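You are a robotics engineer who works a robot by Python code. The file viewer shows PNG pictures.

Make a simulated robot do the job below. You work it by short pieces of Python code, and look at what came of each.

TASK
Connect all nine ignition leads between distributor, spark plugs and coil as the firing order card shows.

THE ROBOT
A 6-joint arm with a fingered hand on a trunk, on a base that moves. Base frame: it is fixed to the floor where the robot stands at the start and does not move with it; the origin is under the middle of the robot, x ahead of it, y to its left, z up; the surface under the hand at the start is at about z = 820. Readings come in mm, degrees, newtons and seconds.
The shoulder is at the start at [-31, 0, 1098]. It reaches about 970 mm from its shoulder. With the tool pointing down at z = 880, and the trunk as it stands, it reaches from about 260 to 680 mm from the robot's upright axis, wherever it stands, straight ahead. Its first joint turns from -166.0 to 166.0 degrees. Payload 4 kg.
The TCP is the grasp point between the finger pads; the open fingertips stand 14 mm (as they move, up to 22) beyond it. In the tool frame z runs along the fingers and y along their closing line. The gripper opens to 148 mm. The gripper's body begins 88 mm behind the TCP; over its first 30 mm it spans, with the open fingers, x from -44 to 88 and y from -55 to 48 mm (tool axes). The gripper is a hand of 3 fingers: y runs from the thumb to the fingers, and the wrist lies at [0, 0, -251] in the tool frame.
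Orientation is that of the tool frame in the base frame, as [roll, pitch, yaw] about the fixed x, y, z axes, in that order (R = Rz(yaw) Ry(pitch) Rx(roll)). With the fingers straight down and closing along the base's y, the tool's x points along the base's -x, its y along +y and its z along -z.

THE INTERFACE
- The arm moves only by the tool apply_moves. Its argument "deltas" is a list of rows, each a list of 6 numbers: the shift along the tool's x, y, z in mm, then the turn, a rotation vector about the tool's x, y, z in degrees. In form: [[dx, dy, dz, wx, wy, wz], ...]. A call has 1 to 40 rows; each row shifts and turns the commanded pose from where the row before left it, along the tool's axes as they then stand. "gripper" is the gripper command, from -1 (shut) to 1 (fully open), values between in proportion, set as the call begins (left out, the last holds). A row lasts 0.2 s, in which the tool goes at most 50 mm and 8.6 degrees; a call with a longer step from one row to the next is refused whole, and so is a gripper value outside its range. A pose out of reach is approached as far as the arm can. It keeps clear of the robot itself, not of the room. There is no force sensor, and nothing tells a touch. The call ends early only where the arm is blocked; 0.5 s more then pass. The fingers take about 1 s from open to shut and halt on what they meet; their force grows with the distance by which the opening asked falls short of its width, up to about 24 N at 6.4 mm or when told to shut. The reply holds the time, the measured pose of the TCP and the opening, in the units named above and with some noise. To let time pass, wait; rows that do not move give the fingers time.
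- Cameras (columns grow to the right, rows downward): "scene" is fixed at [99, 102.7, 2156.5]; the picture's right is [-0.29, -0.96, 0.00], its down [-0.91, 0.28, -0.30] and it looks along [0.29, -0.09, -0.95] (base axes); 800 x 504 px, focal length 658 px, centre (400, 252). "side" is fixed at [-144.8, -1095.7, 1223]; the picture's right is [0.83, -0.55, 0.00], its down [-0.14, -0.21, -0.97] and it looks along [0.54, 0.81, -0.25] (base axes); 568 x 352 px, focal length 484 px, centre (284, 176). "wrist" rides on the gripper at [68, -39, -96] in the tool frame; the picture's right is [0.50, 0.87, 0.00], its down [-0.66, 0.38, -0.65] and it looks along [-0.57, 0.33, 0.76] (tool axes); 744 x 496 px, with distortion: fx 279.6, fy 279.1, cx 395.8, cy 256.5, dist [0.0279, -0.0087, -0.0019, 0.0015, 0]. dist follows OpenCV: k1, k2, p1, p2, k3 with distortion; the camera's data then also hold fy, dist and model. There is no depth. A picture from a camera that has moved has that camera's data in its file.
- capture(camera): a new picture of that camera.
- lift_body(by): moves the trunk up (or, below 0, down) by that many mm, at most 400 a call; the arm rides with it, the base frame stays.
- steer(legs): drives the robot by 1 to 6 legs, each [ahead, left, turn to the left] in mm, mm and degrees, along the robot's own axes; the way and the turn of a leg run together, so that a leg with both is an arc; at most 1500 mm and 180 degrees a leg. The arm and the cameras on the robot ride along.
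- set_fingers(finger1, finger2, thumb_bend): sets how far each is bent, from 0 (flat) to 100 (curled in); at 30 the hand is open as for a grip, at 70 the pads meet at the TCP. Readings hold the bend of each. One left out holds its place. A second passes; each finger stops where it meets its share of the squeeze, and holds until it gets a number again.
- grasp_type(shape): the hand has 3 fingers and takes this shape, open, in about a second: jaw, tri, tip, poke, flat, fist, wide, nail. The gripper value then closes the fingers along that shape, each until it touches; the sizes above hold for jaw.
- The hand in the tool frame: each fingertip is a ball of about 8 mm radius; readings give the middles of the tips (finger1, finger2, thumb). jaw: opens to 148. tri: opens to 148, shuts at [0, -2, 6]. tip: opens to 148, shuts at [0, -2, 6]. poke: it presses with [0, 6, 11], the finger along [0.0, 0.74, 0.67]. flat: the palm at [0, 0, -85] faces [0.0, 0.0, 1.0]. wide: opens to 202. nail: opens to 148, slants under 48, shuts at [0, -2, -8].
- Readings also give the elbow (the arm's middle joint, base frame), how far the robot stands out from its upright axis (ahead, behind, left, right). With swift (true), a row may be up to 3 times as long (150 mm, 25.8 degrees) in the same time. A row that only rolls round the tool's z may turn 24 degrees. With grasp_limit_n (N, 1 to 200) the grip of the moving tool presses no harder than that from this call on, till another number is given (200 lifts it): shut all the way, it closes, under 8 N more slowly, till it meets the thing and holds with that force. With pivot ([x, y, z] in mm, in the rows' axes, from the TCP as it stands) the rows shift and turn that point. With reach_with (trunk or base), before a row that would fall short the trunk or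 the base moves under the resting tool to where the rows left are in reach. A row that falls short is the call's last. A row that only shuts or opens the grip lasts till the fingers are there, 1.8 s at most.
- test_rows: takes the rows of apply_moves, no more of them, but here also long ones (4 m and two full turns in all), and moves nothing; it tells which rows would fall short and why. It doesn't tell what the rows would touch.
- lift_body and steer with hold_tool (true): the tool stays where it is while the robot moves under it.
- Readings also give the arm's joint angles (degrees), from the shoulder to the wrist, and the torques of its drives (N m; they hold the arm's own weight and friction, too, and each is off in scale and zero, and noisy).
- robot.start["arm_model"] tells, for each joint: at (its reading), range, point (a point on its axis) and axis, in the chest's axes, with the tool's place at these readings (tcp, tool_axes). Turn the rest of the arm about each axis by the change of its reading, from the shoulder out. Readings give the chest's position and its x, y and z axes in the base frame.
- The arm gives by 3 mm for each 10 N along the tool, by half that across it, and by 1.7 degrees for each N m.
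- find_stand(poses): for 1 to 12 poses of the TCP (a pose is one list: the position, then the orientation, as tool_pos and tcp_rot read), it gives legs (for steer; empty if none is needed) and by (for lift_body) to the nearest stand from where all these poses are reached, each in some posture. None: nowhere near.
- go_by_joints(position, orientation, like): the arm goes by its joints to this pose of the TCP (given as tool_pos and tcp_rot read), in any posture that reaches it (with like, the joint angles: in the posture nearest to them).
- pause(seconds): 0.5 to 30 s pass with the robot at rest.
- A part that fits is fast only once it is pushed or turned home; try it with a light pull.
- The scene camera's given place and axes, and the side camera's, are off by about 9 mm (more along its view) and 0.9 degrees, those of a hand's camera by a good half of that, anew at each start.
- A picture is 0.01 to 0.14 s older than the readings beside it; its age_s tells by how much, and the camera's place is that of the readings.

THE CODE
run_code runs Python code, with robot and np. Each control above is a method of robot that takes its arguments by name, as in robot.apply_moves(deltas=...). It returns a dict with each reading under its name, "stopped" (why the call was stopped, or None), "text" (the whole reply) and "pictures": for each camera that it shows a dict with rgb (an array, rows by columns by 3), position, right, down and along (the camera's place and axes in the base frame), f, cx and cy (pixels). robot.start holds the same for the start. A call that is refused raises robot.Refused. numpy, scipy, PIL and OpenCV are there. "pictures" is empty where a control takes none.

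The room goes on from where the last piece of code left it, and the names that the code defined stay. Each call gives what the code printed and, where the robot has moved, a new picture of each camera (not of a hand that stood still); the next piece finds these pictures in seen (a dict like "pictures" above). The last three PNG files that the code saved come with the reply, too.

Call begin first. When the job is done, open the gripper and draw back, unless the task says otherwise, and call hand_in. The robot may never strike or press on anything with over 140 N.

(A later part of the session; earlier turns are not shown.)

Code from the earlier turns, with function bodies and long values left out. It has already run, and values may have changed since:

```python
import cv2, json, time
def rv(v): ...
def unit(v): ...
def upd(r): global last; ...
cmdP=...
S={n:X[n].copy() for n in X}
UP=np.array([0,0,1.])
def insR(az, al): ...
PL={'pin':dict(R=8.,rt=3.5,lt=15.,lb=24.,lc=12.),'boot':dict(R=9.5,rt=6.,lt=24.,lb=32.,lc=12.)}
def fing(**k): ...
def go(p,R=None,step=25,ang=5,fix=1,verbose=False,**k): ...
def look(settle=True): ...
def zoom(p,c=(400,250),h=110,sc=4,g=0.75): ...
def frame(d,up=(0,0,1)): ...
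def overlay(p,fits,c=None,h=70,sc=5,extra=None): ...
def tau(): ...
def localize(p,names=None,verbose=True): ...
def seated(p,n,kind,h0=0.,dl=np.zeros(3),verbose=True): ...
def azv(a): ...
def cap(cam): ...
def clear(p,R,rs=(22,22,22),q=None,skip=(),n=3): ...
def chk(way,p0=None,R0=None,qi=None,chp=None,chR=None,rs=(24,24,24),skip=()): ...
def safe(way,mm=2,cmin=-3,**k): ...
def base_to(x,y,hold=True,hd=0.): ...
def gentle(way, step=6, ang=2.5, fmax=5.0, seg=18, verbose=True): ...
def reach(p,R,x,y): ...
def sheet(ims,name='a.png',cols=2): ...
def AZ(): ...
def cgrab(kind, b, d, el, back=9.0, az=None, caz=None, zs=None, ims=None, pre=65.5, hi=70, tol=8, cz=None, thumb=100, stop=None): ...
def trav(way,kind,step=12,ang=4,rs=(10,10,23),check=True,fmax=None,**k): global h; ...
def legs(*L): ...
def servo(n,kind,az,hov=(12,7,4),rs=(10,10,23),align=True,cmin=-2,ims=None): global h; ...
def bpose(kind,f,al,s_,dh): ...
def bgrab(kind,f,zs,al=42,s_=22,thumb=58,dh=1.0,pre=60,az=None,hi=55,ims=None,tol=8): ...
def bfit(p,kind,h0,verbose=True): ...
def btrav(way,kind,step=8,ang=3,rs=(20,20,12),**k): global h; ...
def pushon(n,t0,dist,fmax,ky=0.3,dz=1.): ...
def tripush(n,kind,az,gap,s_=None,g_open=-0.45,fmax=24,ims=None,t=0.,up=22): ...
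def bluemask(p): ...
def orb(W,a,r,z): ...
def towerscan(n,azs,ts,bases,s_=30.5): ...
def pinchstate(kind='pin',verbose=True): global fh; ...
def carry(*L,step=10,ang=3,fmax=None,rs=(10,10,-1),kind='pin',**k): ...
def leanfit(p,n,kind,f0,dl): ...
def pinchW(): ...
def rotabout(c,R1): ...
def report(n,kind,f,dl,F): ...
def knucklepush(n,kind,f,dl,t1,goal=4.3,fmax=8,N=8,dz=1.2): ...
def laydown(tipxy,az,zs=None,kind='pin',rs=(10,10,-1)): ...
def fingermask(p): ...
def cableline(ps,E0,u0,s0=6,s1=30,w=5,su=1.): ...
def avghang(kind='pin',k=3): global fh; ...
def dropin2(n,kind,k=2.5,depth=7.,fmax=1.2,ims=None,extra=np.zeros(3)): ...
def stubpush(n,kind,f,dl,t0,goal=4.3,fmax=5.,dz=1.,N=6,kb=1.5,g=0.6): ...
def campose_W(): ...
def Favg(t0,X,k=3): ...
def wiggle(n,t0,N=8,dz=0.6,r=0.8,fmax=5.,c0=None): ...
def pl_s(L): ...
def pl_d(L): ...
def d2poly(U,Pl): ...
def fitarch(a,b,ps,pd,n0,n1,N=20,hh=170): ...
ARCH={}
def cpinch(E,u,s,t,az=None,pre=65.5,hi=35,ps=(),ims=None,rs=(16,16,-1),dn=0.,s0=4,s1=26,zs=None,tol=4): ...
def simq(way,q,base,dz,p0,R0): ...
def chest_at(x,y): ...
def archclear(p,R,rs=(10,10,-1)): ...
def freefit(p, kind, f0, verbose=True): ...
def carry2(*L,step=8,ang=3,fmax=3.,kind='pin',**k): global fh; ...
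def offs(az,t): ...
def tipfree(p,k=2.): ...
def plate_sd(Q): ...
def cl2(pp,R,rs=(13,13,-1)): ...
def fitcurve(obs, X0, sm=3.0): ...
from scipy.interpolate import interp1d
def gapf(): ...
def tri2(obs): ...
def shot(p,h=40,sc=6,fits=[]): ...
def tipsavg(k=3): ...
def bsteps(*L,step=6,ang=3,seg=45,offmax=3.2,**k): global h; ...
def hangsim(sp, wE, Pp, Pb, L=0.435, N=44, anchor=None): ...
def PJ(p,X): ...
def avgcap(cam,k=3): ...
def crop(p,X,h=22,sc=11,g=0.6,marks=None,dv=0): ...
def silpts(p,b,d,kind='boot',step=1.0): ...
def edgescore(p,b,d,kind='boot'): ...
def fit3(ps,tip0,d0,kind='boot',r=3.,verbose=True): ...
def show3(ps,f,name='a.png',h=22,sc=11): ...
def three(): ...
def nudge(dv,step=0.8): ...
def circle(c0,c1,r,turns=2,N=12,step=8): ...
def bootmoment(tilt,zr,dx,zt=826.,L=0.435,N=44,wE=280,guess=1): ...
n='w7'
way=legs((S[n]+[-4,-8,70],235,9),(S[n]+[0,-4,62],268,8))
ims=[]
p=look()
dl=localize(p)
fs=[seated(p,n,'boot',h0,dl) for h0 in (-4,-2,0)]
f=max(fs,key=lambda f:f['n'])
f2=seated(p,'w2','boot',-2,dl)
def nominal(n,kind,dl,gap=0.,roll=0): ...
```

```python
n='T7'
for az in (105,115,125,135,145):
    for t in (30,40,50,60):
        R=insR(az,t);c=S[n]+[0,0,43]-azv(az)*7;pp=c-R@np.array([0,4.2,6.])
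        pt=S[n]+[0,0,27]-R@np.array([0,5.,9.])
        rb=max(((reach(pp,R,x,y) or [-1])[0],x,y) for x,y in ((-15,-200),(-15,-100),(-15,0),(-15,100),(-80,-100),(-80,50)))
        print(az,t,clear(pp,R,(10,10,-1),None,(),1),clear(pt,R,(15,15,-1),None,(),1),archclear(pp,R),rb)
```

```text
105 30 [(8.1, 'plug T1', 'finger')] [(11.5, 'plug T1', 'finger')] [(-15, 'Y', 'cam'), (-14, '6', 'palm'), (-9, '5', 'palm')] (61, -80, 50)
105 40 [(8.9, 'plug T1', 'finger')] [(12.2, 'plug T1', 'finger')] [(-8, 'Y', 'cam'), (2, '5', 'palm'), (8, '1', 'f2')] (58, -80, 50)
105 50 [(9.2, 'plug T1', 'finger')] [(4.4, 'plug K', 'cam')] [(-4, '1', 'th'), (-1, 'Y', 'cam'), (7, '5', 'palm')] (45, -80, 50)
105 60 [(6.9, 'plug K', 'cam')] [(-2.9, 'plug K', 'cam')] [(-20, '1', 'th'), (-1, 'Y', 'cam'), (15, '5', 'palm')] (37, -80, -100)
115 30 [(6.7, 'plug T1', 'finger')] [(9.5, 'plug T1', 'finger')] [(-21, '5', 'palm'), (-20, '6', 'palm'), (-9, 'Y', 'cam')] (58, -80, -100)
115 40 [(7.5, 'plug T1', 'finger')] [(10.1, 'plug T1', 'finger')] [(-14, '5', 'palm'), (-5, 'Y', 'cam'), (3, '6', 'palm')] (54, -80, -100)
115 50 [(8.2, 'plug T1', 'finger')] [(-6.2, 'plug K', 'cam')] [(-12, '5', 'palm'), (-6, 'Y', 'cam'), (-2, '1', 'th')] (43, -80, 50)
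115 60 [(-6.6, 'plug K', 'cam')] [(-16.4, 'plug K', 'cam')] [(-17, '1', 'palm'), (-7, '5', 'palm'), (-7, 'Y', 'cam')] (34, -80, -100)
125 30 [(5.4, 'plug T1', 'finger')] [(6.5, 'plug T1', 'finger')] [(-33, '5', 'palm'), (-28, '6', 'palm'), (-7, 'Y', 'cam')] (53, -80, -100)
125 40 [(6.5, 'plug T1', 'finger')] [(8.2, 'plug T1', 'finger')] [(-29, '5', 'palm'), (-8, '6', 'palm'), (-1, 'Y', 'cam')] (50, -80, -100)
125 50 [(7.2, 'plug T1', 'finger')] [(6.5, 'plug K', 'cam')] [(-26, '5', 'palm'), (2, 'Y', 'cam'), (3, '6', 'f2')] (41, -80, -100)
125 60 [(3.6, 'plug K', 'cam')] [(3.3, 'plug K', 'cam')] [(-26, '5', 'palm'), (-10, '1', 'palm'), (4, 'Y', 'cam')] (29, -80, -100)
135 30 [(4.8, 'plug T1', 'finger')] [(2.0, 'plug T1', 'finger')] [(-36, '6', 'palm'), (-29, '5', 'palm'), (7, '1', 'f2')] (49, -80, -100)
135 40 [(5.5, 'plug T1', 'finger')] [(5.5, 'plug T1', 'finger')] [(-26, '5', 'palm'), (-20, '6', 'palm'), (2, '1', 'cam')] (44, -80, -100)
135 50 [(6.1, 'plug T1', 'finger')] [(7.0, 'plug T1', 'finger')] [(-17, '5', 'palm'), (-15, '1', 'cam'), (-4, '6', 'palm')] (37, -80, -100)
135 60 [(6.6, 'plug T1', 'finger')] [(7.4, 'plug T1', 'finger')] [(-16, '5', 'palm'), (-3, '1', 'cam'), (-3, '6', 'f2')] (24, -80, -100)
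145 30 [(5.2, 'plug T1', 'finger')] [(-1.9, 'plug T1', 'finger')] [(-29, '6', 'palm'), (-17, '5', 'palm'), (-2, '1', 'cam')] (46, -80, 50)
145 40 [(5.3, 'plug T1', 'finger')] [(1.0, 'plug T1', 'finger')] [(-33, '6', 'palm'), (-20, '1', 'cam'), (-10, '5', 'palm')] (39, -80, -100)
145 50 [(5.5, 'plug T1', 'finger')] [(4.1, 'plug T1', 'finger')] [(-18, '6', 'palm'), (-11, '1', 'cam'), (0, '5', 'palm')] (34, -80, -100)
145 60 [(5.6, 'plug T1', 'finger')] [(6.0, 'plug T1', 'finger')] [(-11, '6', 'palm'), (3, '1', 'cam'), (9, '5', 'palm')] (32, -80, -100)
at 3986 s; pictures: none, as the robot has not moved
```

```python
go(cmdP+[0,-10,40],None,step=6,fix=0)
fing(finger1=50,finger2=50);fing(thumb_bend=100);upd(robot.pause(seconds=0.5));fing(finger1=68,finger2=68,thumb_bend=100)
way=legs((np.array([410.,-250,1090]),268,4),(np.array([430.,-240,1230]),220,0));print(safe(way,rs=(12,12,-1)),[archclear(*w)[0] for w in way])
print(gentle(way,step=10,ang=5,seg=40,fmax=3.5,verbose=False))
base_to(-70,-100)
way=legs((np.array([470.,-100,1240]),150,0),(np.array([485.,15,1215]),127,20));print(safe(way,rs=(12,12,-1)),[archclear(*w)[0] for w in way])
print(gentle(way,step=10,ang=5,seg=40,fmax=3.5,verbose=False))
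way=legs((np.array([488.,0,1130]),127,40),(np.array([492.,-20,1065]),127,44),(np.array([510.,-75,1035]),127,44));print(chk(way,rs=(12,12,-1)),[archclear(*w) for w in way])
```

```text
bend [50.0, 50.0, 59.0] tips [[38.4, 22.6, 6.2], [-38.9, 22.0, 6.7], [0.2, -29.5, 6.2]]
bend [50.0, 50.0, 100.0] tips [[38.7, 22.6, 5.8], [-38.9, 22.0, 6.7], [0.2, 26.6, -33.1]]
bend [67.0, 67.0, 100.0] tips [[10.9, 5.7, 7.2], [-12.0, 7.1, 7.2], [-0.2, 28.0, -38.1]]
{'q': [4.0, 22.0, 0.0, 71.0, 0.0, 83.0, -44.0], 'margin': 32.4, 'err': 0.0, 'jump': 6.9, 'clear': [(41.7, 'plug w7', 'finger'), (94.6, 'plug T5', 'finger'), (97.1, 'head', 'finger')]} [(81, '2', 'f2'), (93, '2', 'f1'), (119, '2', 'f1')]
True
base [-72.9, -102.0, 0.1] None []
{'q': [-21.0, 22.0, 0.0, 76.0, -22.0, 73.0, 79.0], 'margin': 30.8, 'err': 0.0, 'jump': 10.2, 'clear': [(209.4, 'plug K', 'finger'), (225.0, 'plug T1', 'finger'), (227.8, 'plug T5', 'finger')]} [(92, '2', 'f1'), (83, '2', 'f1'), (88, '5', 'f1'), (83, '5', 'f2')]
True
{'q': [-20.0, 33.0, 0.0, 102.0, -65.0, 48.0, 121.0], 'margin': 45.1, 'err': 0.0, 'jump': 7.9, 'clear': [(49.5, 'plug T1', 'finger'), (59.0, 'plug K', 'cam'), (62.6, 'plug TC', 'finger')]} [[(19, '5', 'f2'), (29, '6', 'f2'), (51, 'Y', 'f1')], [(-6, '5', 'f2'), (9, '1', 'th'), (12, '6', 'f2')], [(-24, '5', 'palm'), (-11, '6', 'f2'), (15, '1', 'th')]]
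at 4017 s; pictures: scene, wrist, side
```

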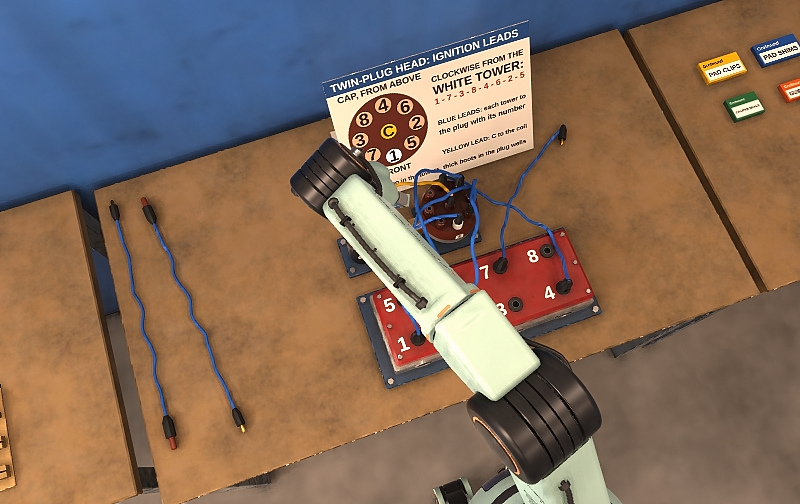

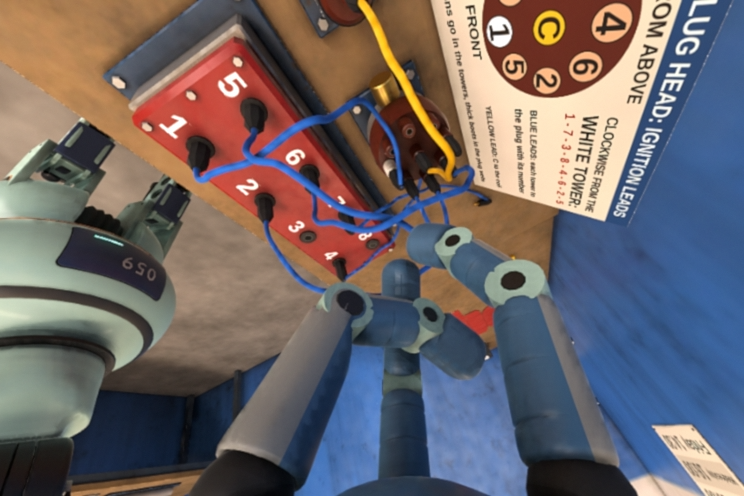

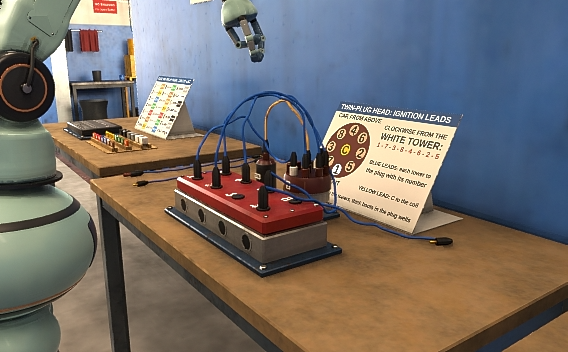

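```python
p0=look()
way=legs((np.array([490.,10,1130]),127,40),(np.array([494.,-8,1075]),127,44));print(safe(way,rs=(12,12,-1)))
print(gentle(way,step=6,ang=4,seg=25,fmax=3.));go(cmdP,None,fix=1);pA=look()
way=legs((np.array([508.,-60,1040]),127,44));print(gentle(way,step=5,ang=4,seg=15,fmax=3.));go(cmdP,None,fix=1);pB=look()
sheet([zoom(pA,(380,170),120,3),zoom(pB,(380,170),120,3)])
```

```text
{'q': [-27.0, 30.0, 0.0, 98.0, -58.0, 56.0, 118.0], 'margin': 46.6, 'err': 0.0, 'jump': 7.8, 'clear': [(90.7, 'plug K', 'finger'), (116.0, 'plug w5', 'finger'), (126.8, 'coil', 'finger')]}
felt [0.5, 0.5, 0.6, 0.3, 0.6, 0.1, 0.3]
True
felt [0.3, 0.2, 0.2, 0.4, 0.6]
True
at 4036 s; pictures: scene, wrist, side, a.png
```

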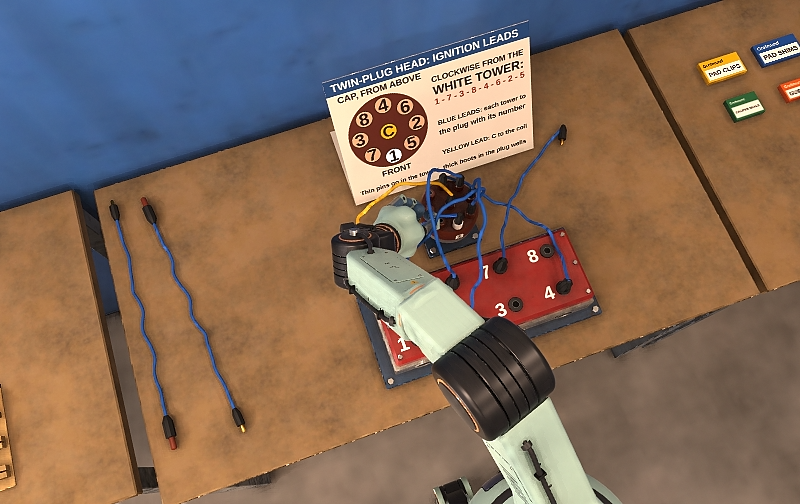

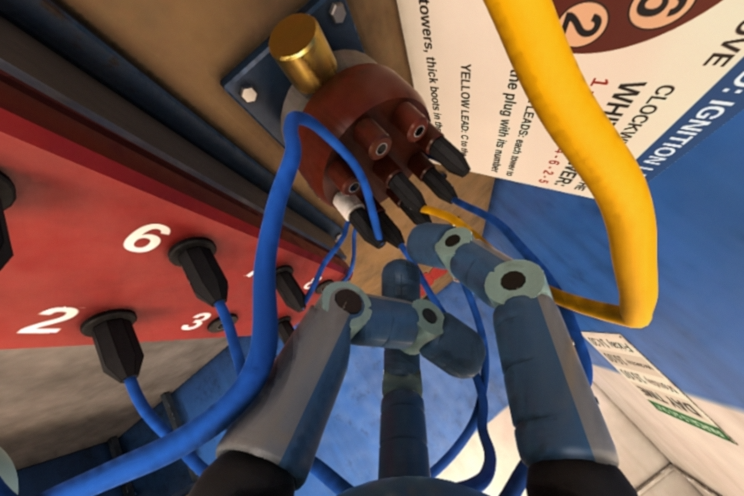

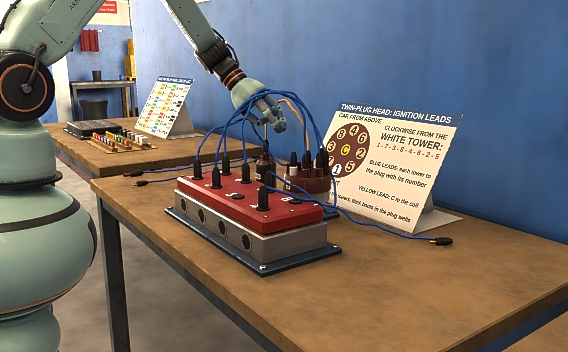

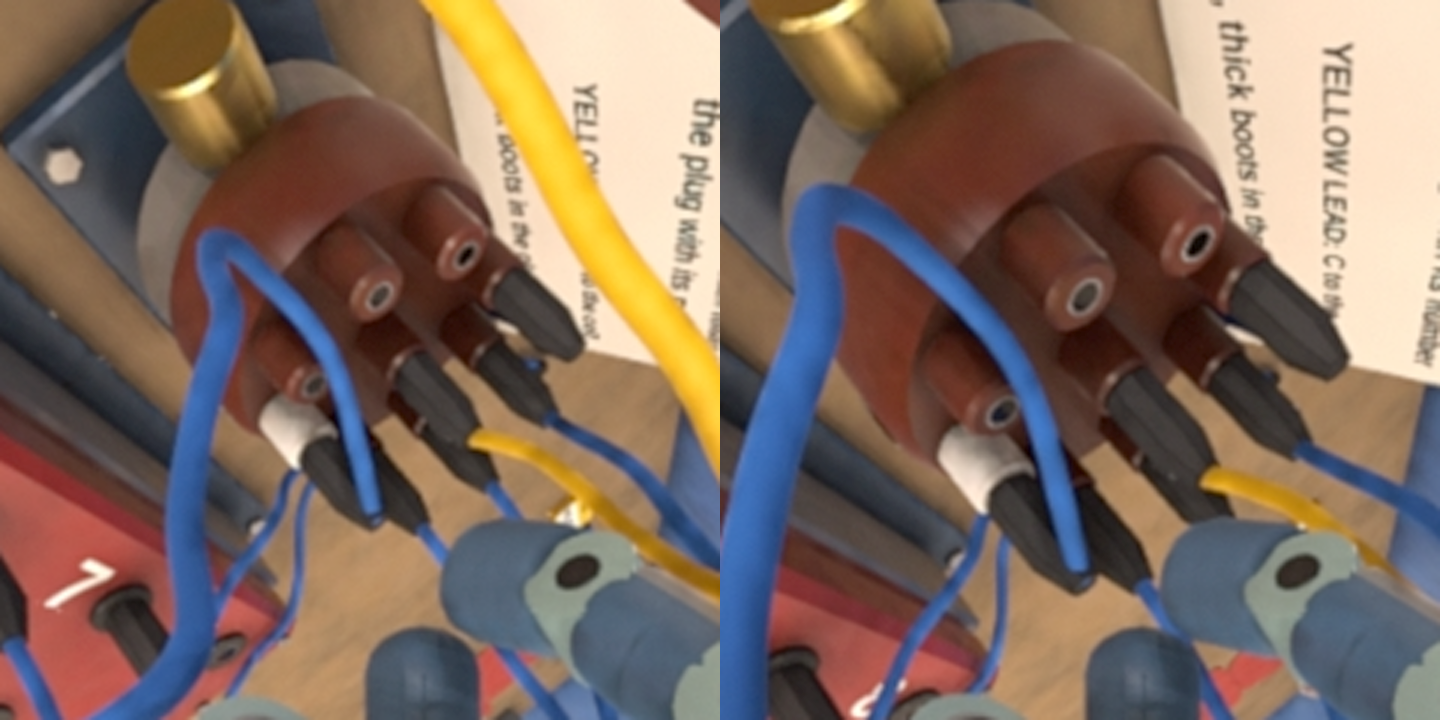

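```python
uB=[(380,240),(374,215),(367,190),(357,167),(340,146),(320,128),(300,117),(291,125),(293,150),(280,195),(268,240),(264,300)]
uA=[(384,220),(378,197),(372,173),(360,155),(343,138),(333,131),(331,140),(335,155),(327,183),(323,217),(323,257)]
u0=[(402,185),(398,160),(392,135),(380,112),(365,101),(345,110),(325,119),(300,125),(275,143),(245,163),(215,172)]
X0=ARCH['1'];X0=X0[::-1] if np.linalg.norm(X0[0]-S['T1'])<80 else X0
s_=np.r_[0,np.cumsum(np.linalg.norm(np.diff(X0,axis=0),axis=1))];X0=interp1d(s_,X0,axis=0)(np.linspace(0,s_[-1],32))
X1=fitcurve([(pB,uB,1),(pA,uA,1),(p0,u0,1)],X0,sm=2.5);print((X1[14:]-S['T7']).round(0),np.linalg.norm(np.diff(X1,axis=0),axis=1).sum());print(X1[:14].round(0))
sheet([overlay(p_,[],c=(350,170),h=120,sc=3,extra=X1) for p_ in (pA,pB)])
```

```text
[[-44. 127. 102.]
 [-41. 119.  91.]
 [-41. 113.  79.]
 [-33. 108.  67.]
 [-25. 104.  55.]
 [-16. 100.  44.]
 [-12.  95.  31.]
 [ -9.  89.  18.]
 [ -5.  80.   8.]
 [ -1.  68.   1.]
 [  3.  55.  -4.]
 [  6.  41.  -4.]
 [  7.  28.  -1.]
 [  8.  15.   4.]
 [  4.   2.  11.]
 [ -1.  -9.  18.]
 [ -6. -21.  27.]
 [-12. -32.  35.]] 448.4324209094947
[[ 316.    2.  969.]
 [ 325.    4.  981.]
 [ 334.    5.  992.]
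 [ 344.    7. 1003.]
 [ 354.    9. 1014.]
 [ 365.   11. 1024.]
 [ 376.   13. 1034.]
 [ 387.   16. 1042.]
 [ 399.   19. 1050.]
 [ 412.   22. 1057.]
 [ 425.   25. 1062.]
 [ 439.   28. 1065.]
 [ 453.   30. 1065.]
 [ 466.   26. 1063.]]
at 4036 s; pictures: a.png
```

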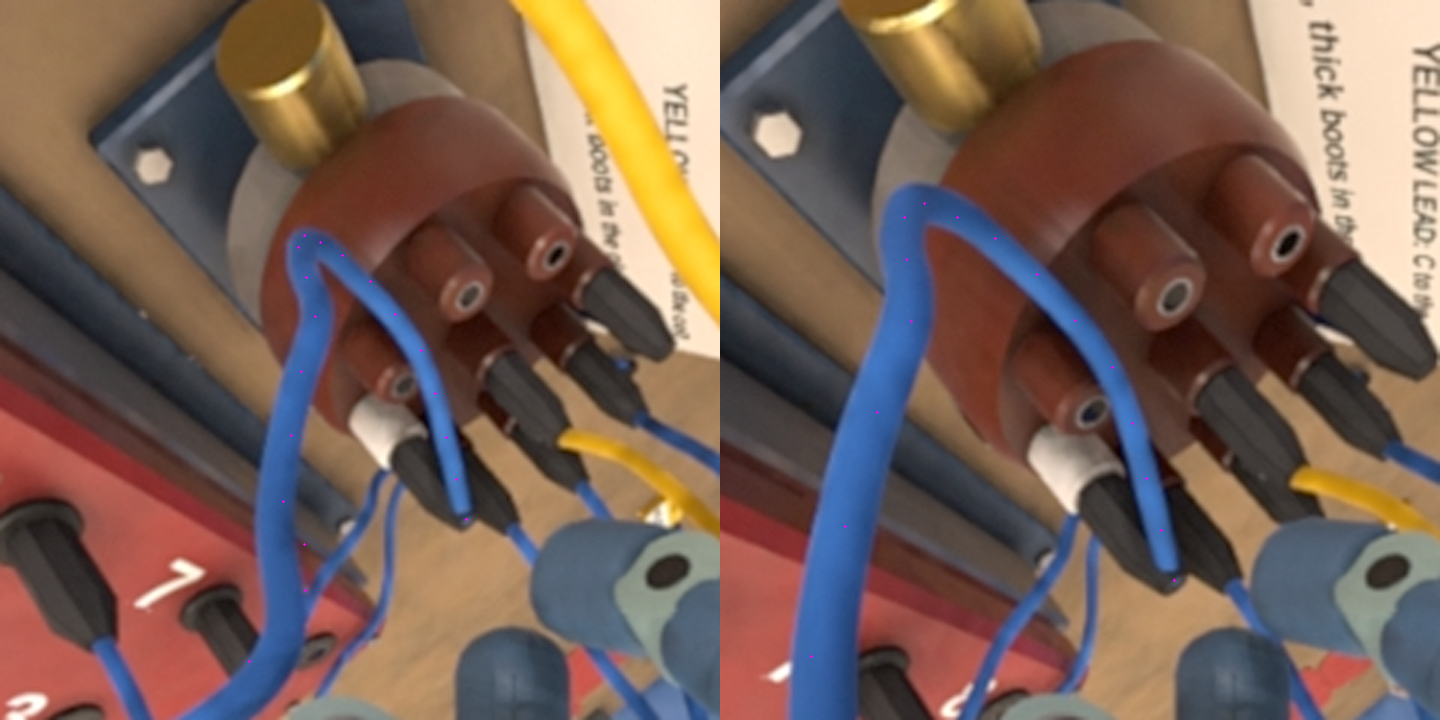

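```python
ARCH['1']=X1
way=legs((np.array([494.,-5,1078]),127,44),(np.array([485.,25,1135]),127,38),(np.array([450.,60,1170]),160,10),(np.array([432.,36,1125]),190,0));print(safe(way,rs=(12,12,-1)),[archclear(*w)[0] for w in way])
print(gentle(way,step=7,ang=4,seg=25,fmax=3.,verbose=False));fing(finger1=62,finger2=62);go(cmdP,None,fix=1);pC=look()
E,u=cableline([pC,p0],X1[9],unit(X1[12]-X1[9]),s0=0,s1=36,su=2,w=6)
sheet([overlay(pC,[],c=(400,230),h=150,sc=2,extra=np.vstack([X1,E+np.arange(0,40,4.)[:,None]*u]))],'a.png',1)
```

```text
{'q': [-16.0, 22.0, 0.0, 89.0, -1.0, 65.0, 6.0], 'margin': 46.8, 'err': 0.0, 'jump': 11.0, 'clear': [(84.5, 'plug K', 'cam'), (87.1, 'plug T1', 'finger'), (97.6, 'plug TC', 'finger')]} [(-4, '5', 'f2'), (39, '5', 'f2'), (53, '5', 'f2'), (74, '5', 'f2'), (24, '5', 'f2')]
True
bend [62.0, 62.0, 100.0] tips [[20.3, 11.0, 6.9], [-20.1, 10.2, 6.7], [-0.3, 28.6, -39.7]]
cable: E [ 410.85   23.06 1070.64] u [-0.02  0.49  0.87] az to plug 271.8 rise 60.9 obs [14, 5] rms 2.06
at 4055 s; pictures: scene, wrist, side, a.png
```

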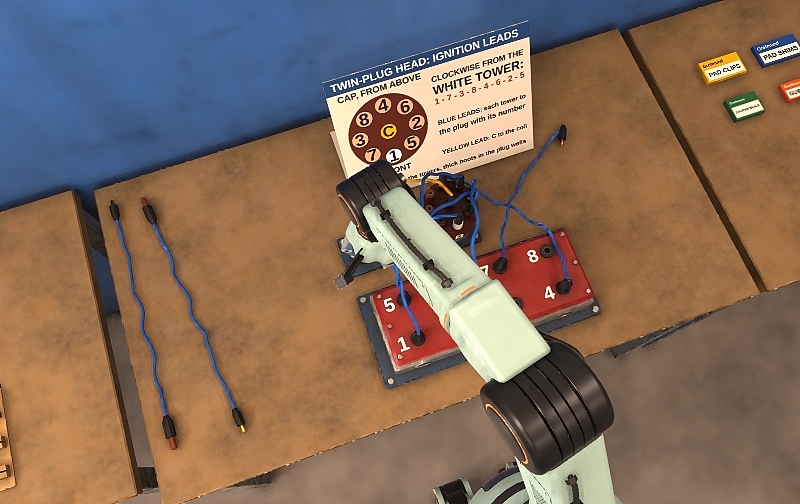

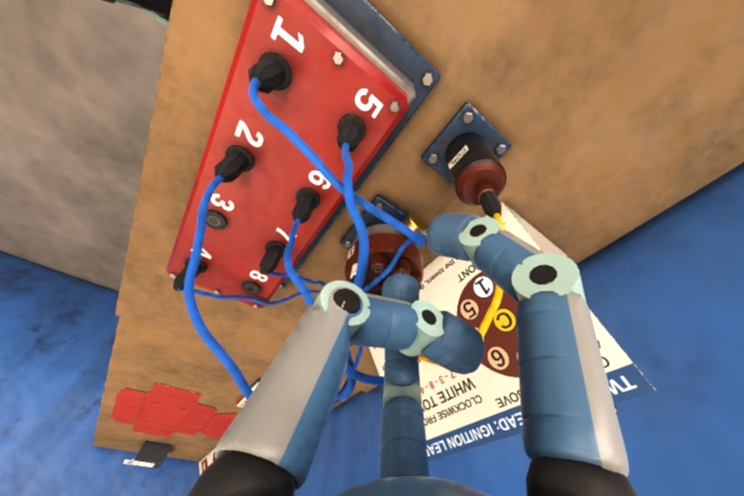

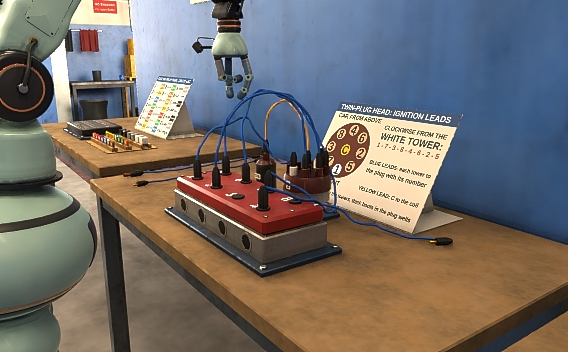

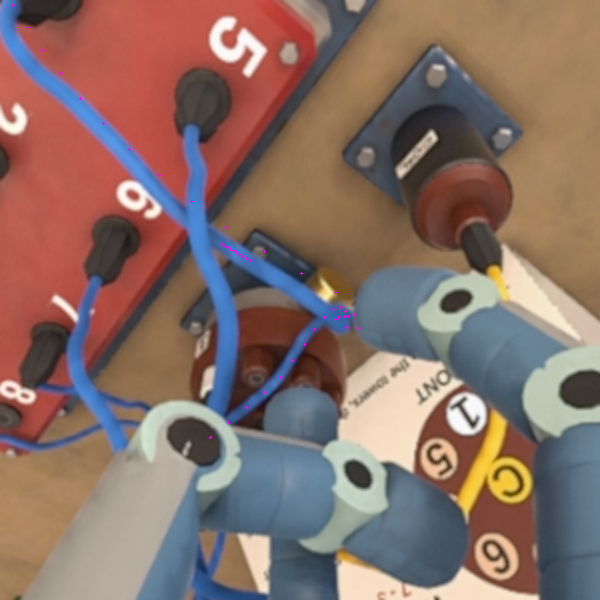

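```python
uC=[(254,88),(256,100),(268,116),(290,135),(315,162),(337,186),(360,202),(385,218),(410,235),(421,240),(405,246),(388,270),(368,288)]
b=cap('side');uD=np.array([(850,340),(855,305),(875,260),(900,225),(925,208),(950,203),(985,187),(1015,172),(1040,170)],float);uD=(uD-[780,0])/4+[180,75]
X1=fitcurve([(pC,uC,1),(pB,uB[:9],0.5),(p0,u0,0.5),(b,uD,0.7)],X1,sm=2.5);ARCH['1']=X1;print(X1[:16].round(0))
way=legs((np.array([335.,15,1090]),190,25));print(safe(way,rs=(20,20,-1)),[archclear(*w,(20,20,-1))[:2] for w in way])
way=legs((np.array([400.,45,1135]),190,12),(np.array([335.,15,1090]),190,25))
print(gentle(way,step=7,ang=4,seg=25,fmax=3.,verbose=False));go(cmdP,None,fix=1);pD=look()
sheet([overlay(p_,[],c=(370,190),h=150,sc=2,extra=X1) for p_ in (pC,pD)])
```

```text
[[ 315.    1.  970.]
 [ 320.    2.  983.]
 [ 326.    3.  997.]
 [ 334.    5. 1009.]
 [ 344.    8. 1019.]
 [ 355.   12. 1027.]
 [ 367.   13. 1035.]
 [ 380.   12. 1042.]
 [ 393.   12. 1048.]
 [ 407.   13. 1053.]
 [ 420.   15. 1057.]
 [ 434.   19. 1061.]
 [ 447.   22. 1060.]
 [ 459.   25. 1057.]
 [ 471.   19. 1052.]
 [ 480.   13. 1043.]]
{'q': [-19.0, -1.0, 0.0, 133.0, -15.0, 19.0, 21.0], 'margin': 13.7, 'err': 0.0, 'jump': 10.1, 'clear': [(105.7, 'plug w1', 'finger'), (109.5, 'plug w5', 'finger'), (138.3, 'plug w2', 'finger')]} [[(46, '1', 'f2'), (61, '5', 'f2')]]
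True
at 4063 s; pictures: scene, wrist, side, a.png
```

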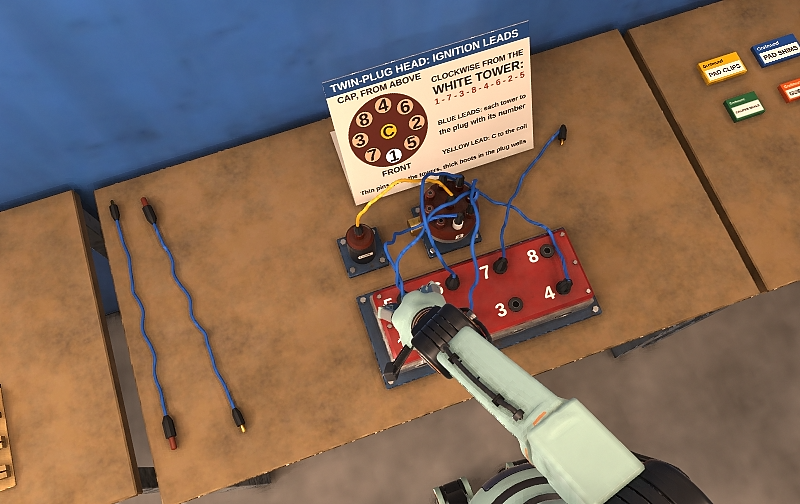

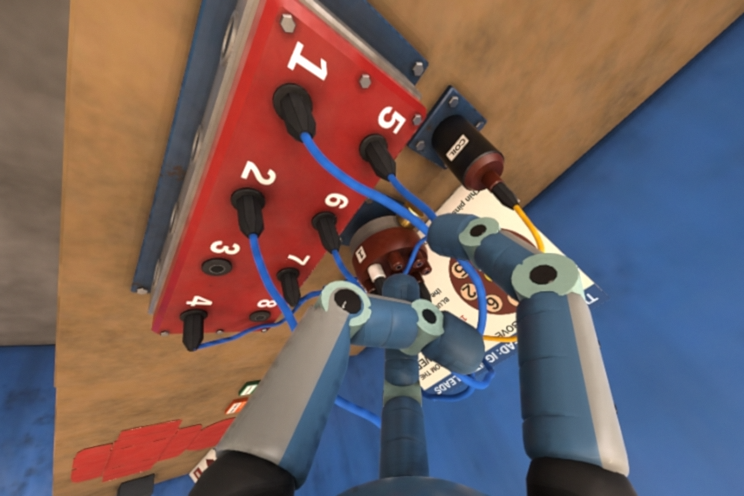

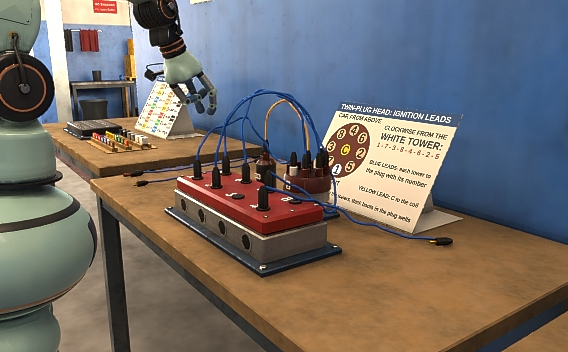

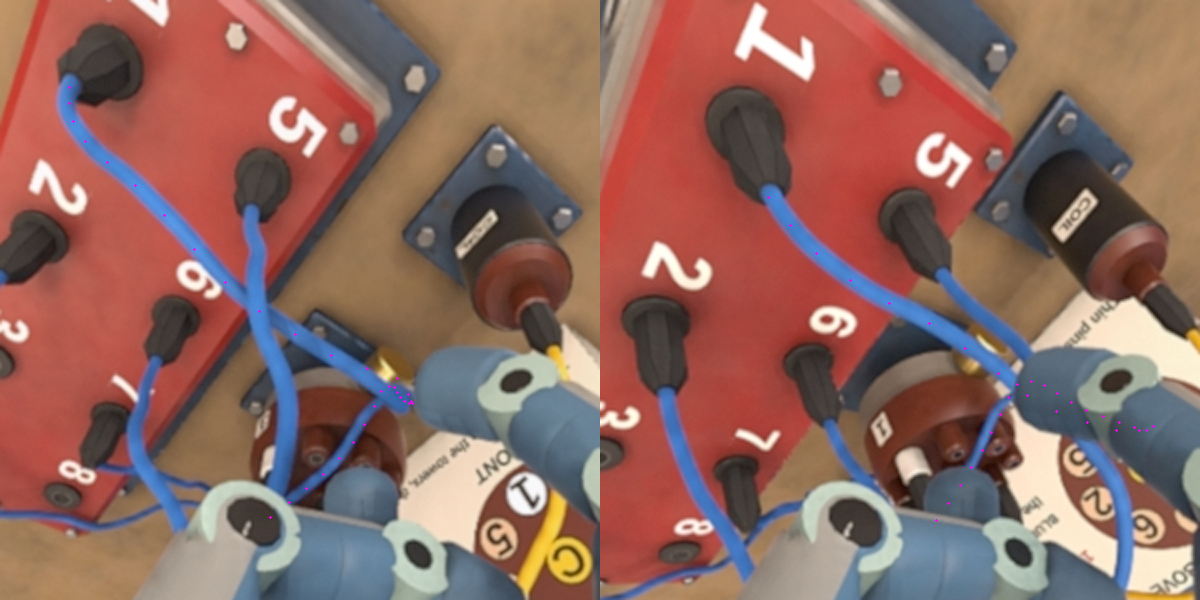

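```python
E,u=cableline([pC,pD],X1[4]-[0,2,0],unit(X1[7]-X1[4]),s0=0,s1=36,su=1,w=5)
c=E+u*16;R=insR(188,22);pp=c-R@np.array([0,4.2,6.])+R[:,2]*11
print(c,pp,archclear(pp,R,(20,20,-1)))
way=[(pp-R[:,2]*45,R),(pp,R)];print(chk(way,rs=(20,20,-1)))
base_to(-125,-100)
print(safe(way,rs=(20,20,-1)));print(gentle(way,step=4,seg=15,fmax=3))
p=look();ims=[zoom(p,(400,260),90,3)]
fing(finger1=72,finger2=72);p=look();ims.append(zoom(p,(400,260),90,3));sheet(ims);print(gapf())
```

```text
cable: E [ 343.92    8.87 1017.89] u [0.72 0.21 0.66] az to plug 195.8 rise 41.1 obs [19, 19] rms 0.36
[ 355.51   12.16 1028.41] [ 353.51   11.88 1022.2 ] [(9, '1', 'th'), (27, '5', 'f2'), (47, '6', 'f2')]
{'q': [-17.0, 11.0, 0.0, 132.0, -21.0, 13.0, 29.0], 'margin': 14.4, 'err': 0.0, 'jump': 3.9, 'clear': [(40.3, 'plug w5', 'finger'), (54.5, 'plug w1', 'finger'), (89.1, 'plug w6', 'finger')]}
base [-122.3, -99.5, -0.4] None []
{'q': [-15.0, 16.0, 0.0, 123.0, -13.0, 16.0, 18.0], 'margin': 23.1, 'err': 0.0, 'jump': 3.4, 'clear': [(40.3, 'plug w5', 'finger'), (54.5, 'plug w1', 'finger'), (89.1, 'plug w6', 'finger')]}
felt [0.2, 0.6, 0.4, 0.1, 0.1]
True
bend [71.0, 71.0, 100.0] tips [[6.4, 2.2, 3.9], [-6.4, 3.1, 4.8], [-0.8, 28.3, -38.6]]
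12.86312559217238
at 4073 s; pictures: scene, wrist, side, a.png
```

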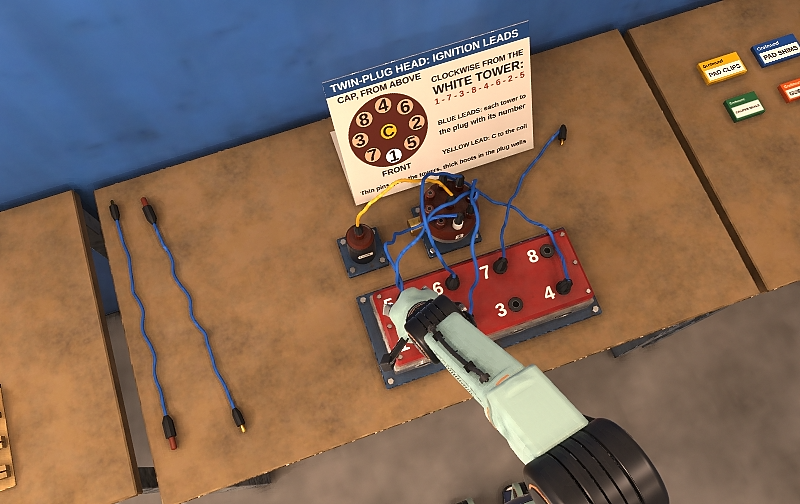

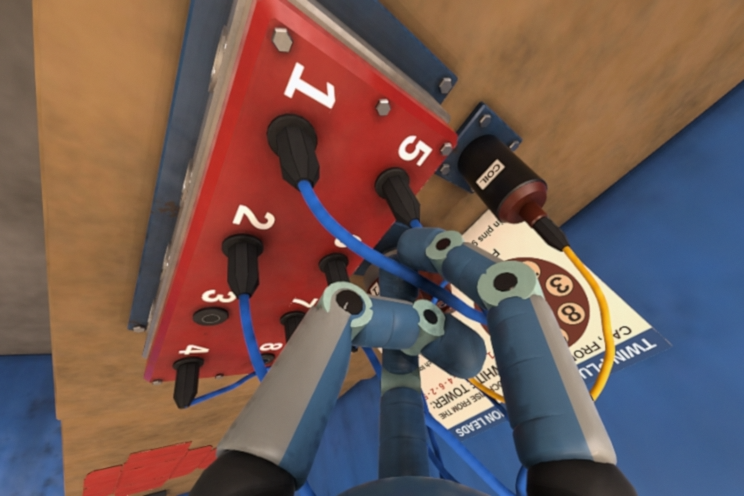

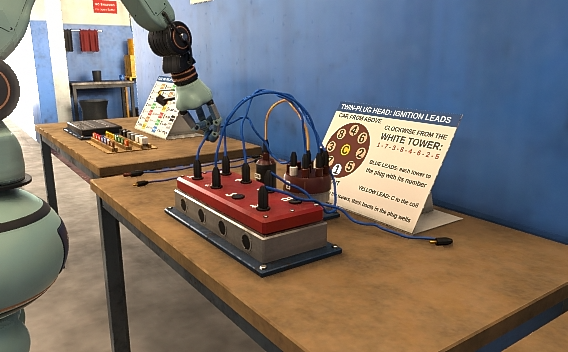

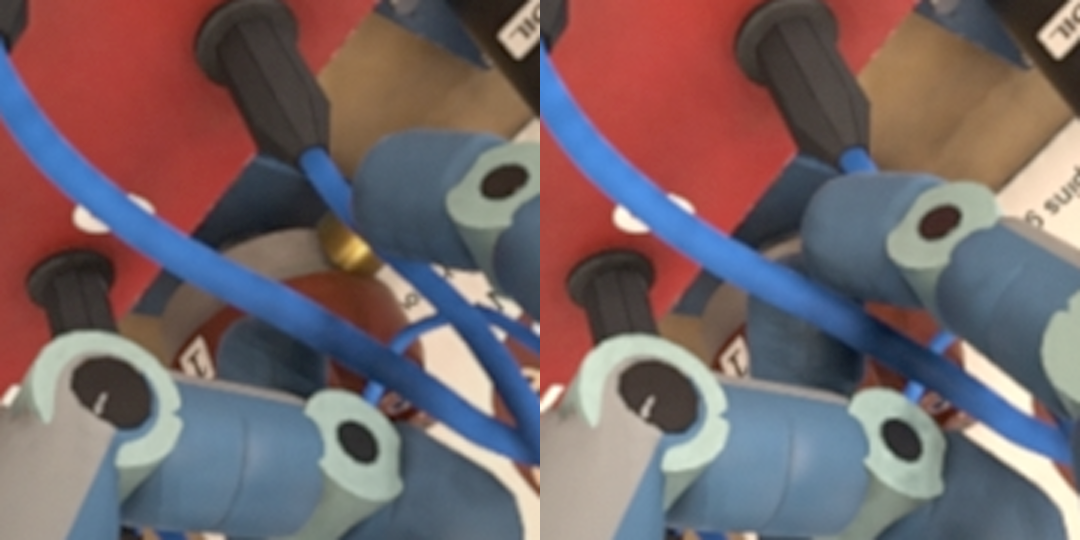

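```python
ims=[]
def sidecrop(): b=cap('side');return cv2.resize(b['rgb'][60:215,170:360],None,fx=3,fy=3,interpolation=cv2.INTER_CUBIC)
for tgt in ((np.array([348.,-3,1055]),180,20),(np.array([352.,-22,1090]),170,15),(np.array([360.,-35,1118]),160,10),(np.array([366.,-40,1135]),155,8)):
    way=legs(tgt);safe(way,rs=(10,10,-1));ok=gentle(way,step=4,seg=12,fmax=2.5);ims.append(sidecrop())
    if not ok: break
sheet(ims)
```

```text
felt [0.3, 0.6, 0.3, 0.8]
felt [0.9, 0.5, 0.8, 0.5]
felt [0.4, 0.6, 0.4]
felt [0.5, 0.8]
at 4087 s; pictures: scene, wrist, side, a.png
```

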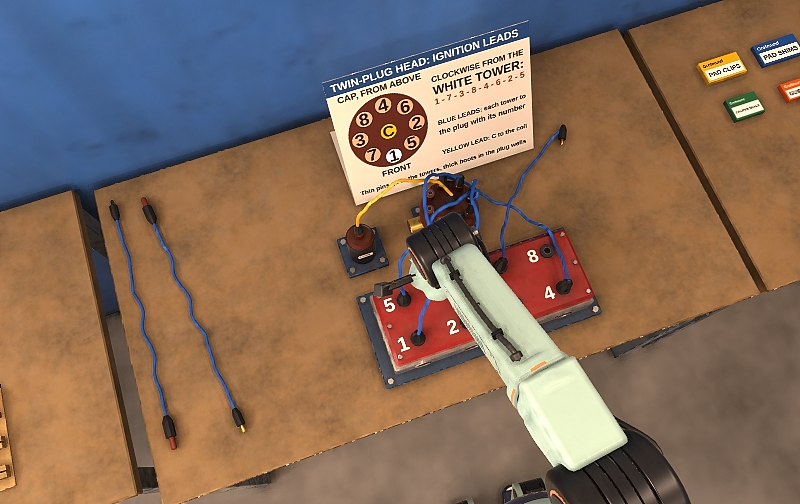

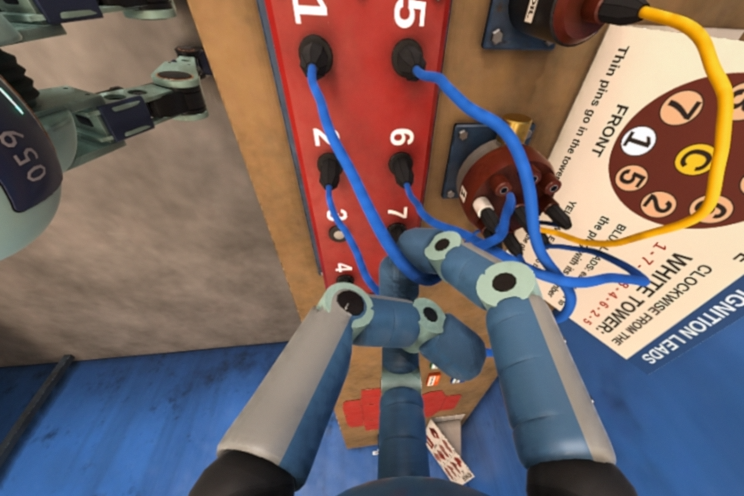

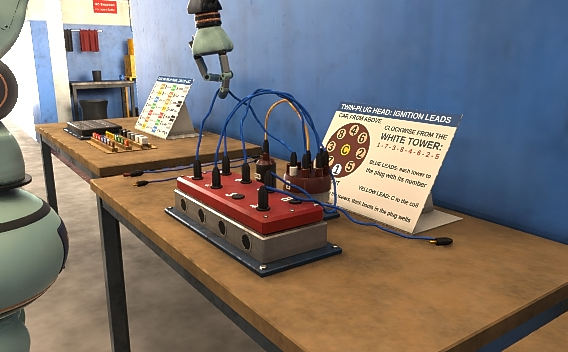

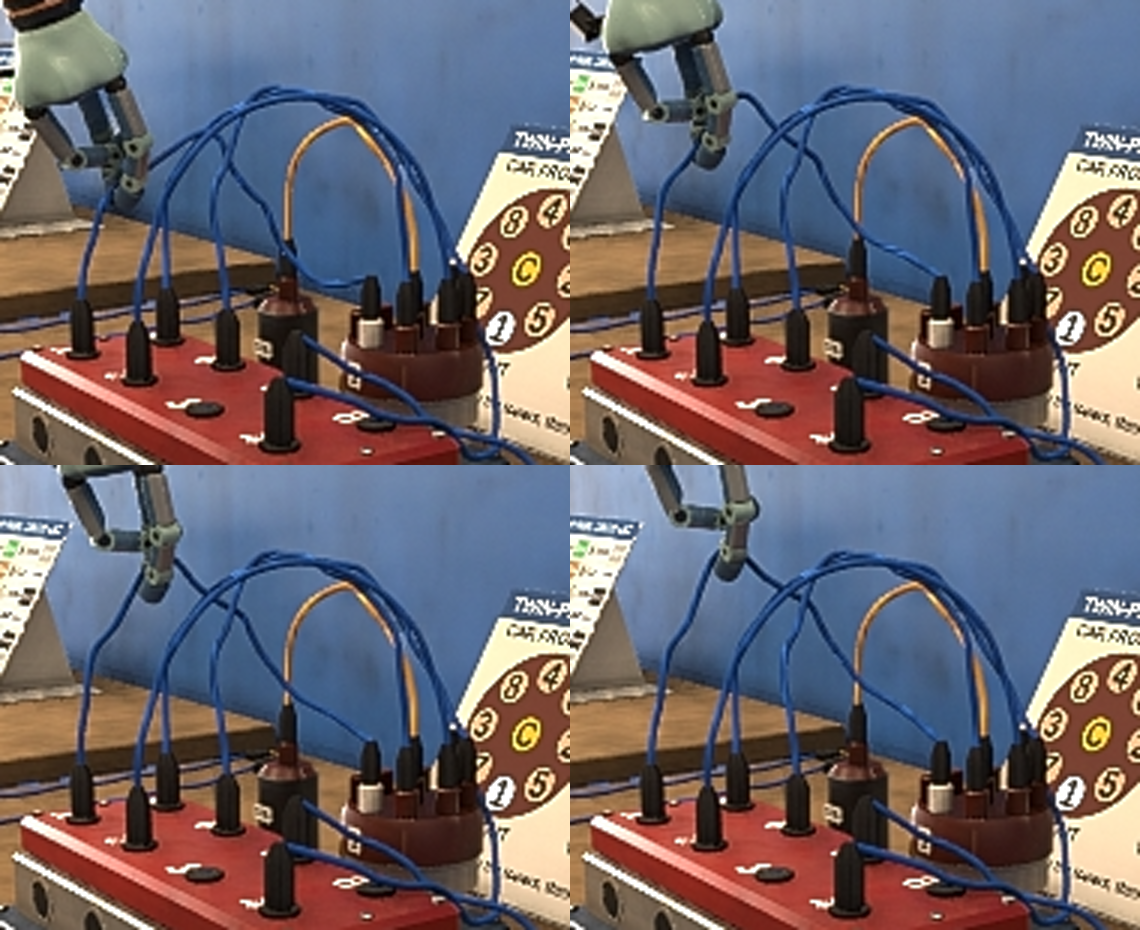

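```python
way=legs((np.array([376.,-46,1134]),152,8));gentle(way,step=3,seg=12,fmax=2.5)
fing(finger1=62,finger2=62);upd(robot.pause(seconds=1));ims=[sidecrop()]
gentle(legs((cmdP+[-8,5,45],152,8)),step=5,seg=15,fmax=2.5);upd(robot.pause(seconds=2));ims.append(sidecrop());sheet(ims)
```

```text
felt [1.3, 1.5]
bend [62.0, 62.0, 100.0] tips [[21.6, 10.1, 5.8], [-20.0, 10.9, 6.1], [-0.1, 28.4, -40.3]]
felt [1.8, 0.5, 0.4, 0.2]
at 4097 s; pictures: scene, wrist, side, a.png
```

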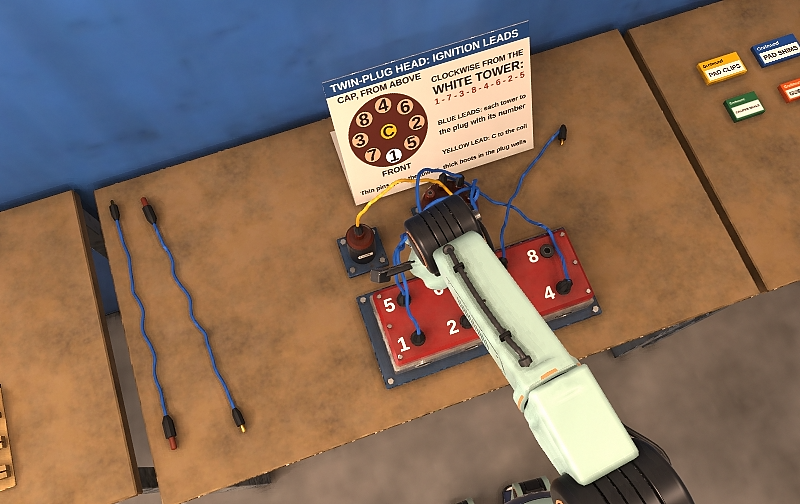

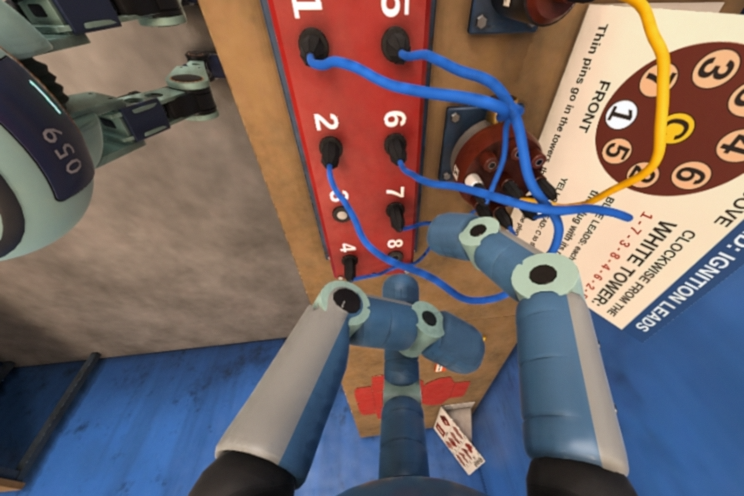

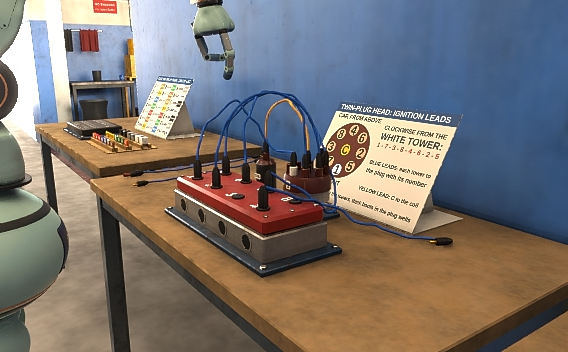

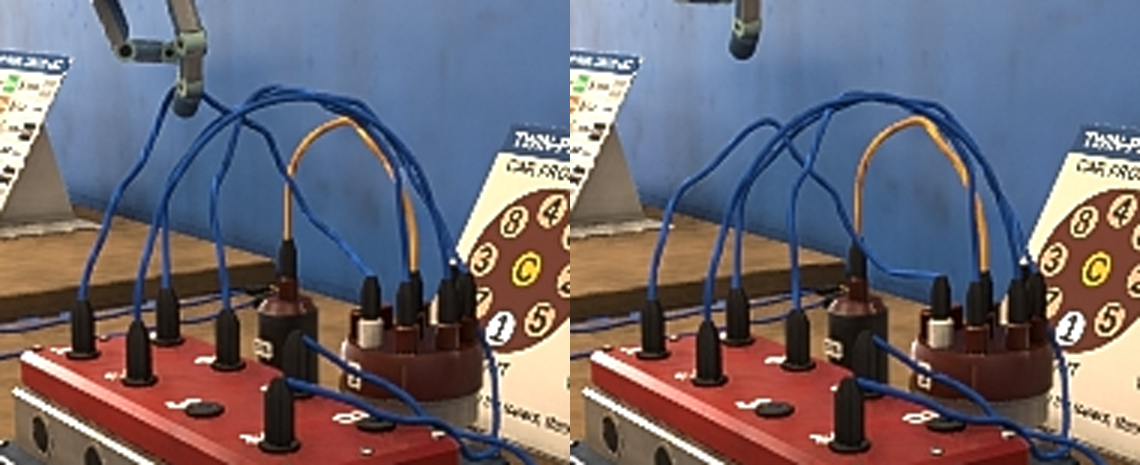

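```python
fing(finger1=68,finger2=68)
way=legs((np.array([420.,0,1215]),140,10));print(safe(way,rs=(12,12,-1)));gentle(way,step=8,ang=4,seg=40,fmax=3.,verbose=False)
base_to(-70,-100)
way=legs((np.array([485.,15,1215]),127,20));gentle(way,step=8,ang=4,seg=40,fmax=3.,verbose=False);go(cmdP,None,fix=1);p0=look()
way=legs((np.array([505.,25,1130]),127,40),(np.array([510.,5,1085]),127,44));print(safe(way,rs=(12,12,-1)))
print(gentle(way,step=6,ang=4,seg=25,fmax=3.));go(cmdP,None,fix=1);pA=look();a,b=cap('scene'),cap('side')
sheet([zoom(p0,(330,170),120,3),zoom(pA,(330,170),120,3)])
```

```text
bend [68.0, 68.0, 100.0] tips [[11.2, 6.0, 6.0], [-11.0, 6.2, 6.4], [0.3, 28.1, -39.9]]
{'q': [-15.0, 20.0, 0.0, 78.0, -10.0, 73.0, 57.0], 'margin': 42.3, 'err': 0.0, 'jump': 6.5, 'clear': [(200.7, 'plug w5', 'finger'), (205.5, 'plug w6', 'finger'), (213.2, 'plug w1', 'finger')]}
base [-76.5, -101.7, -0.3] None []
{'q': [-27.0, 32.0, 0.0, 93.0, -56.0, 58.0, 114.0], 'margin': 46.5, 'err': 0.0, 'jump': 7.3, 'clear': [(88.0, 'plug K', 'finger'), (128.7, 'coil', 'finger'), (135.5, 'plug w5', 'finger')]}
felt [0.6, 0.3, 0.5, 0.8, 0.6, 0.6]
True
at 4119 s; pictures: scene, wrist, side, a.png
```

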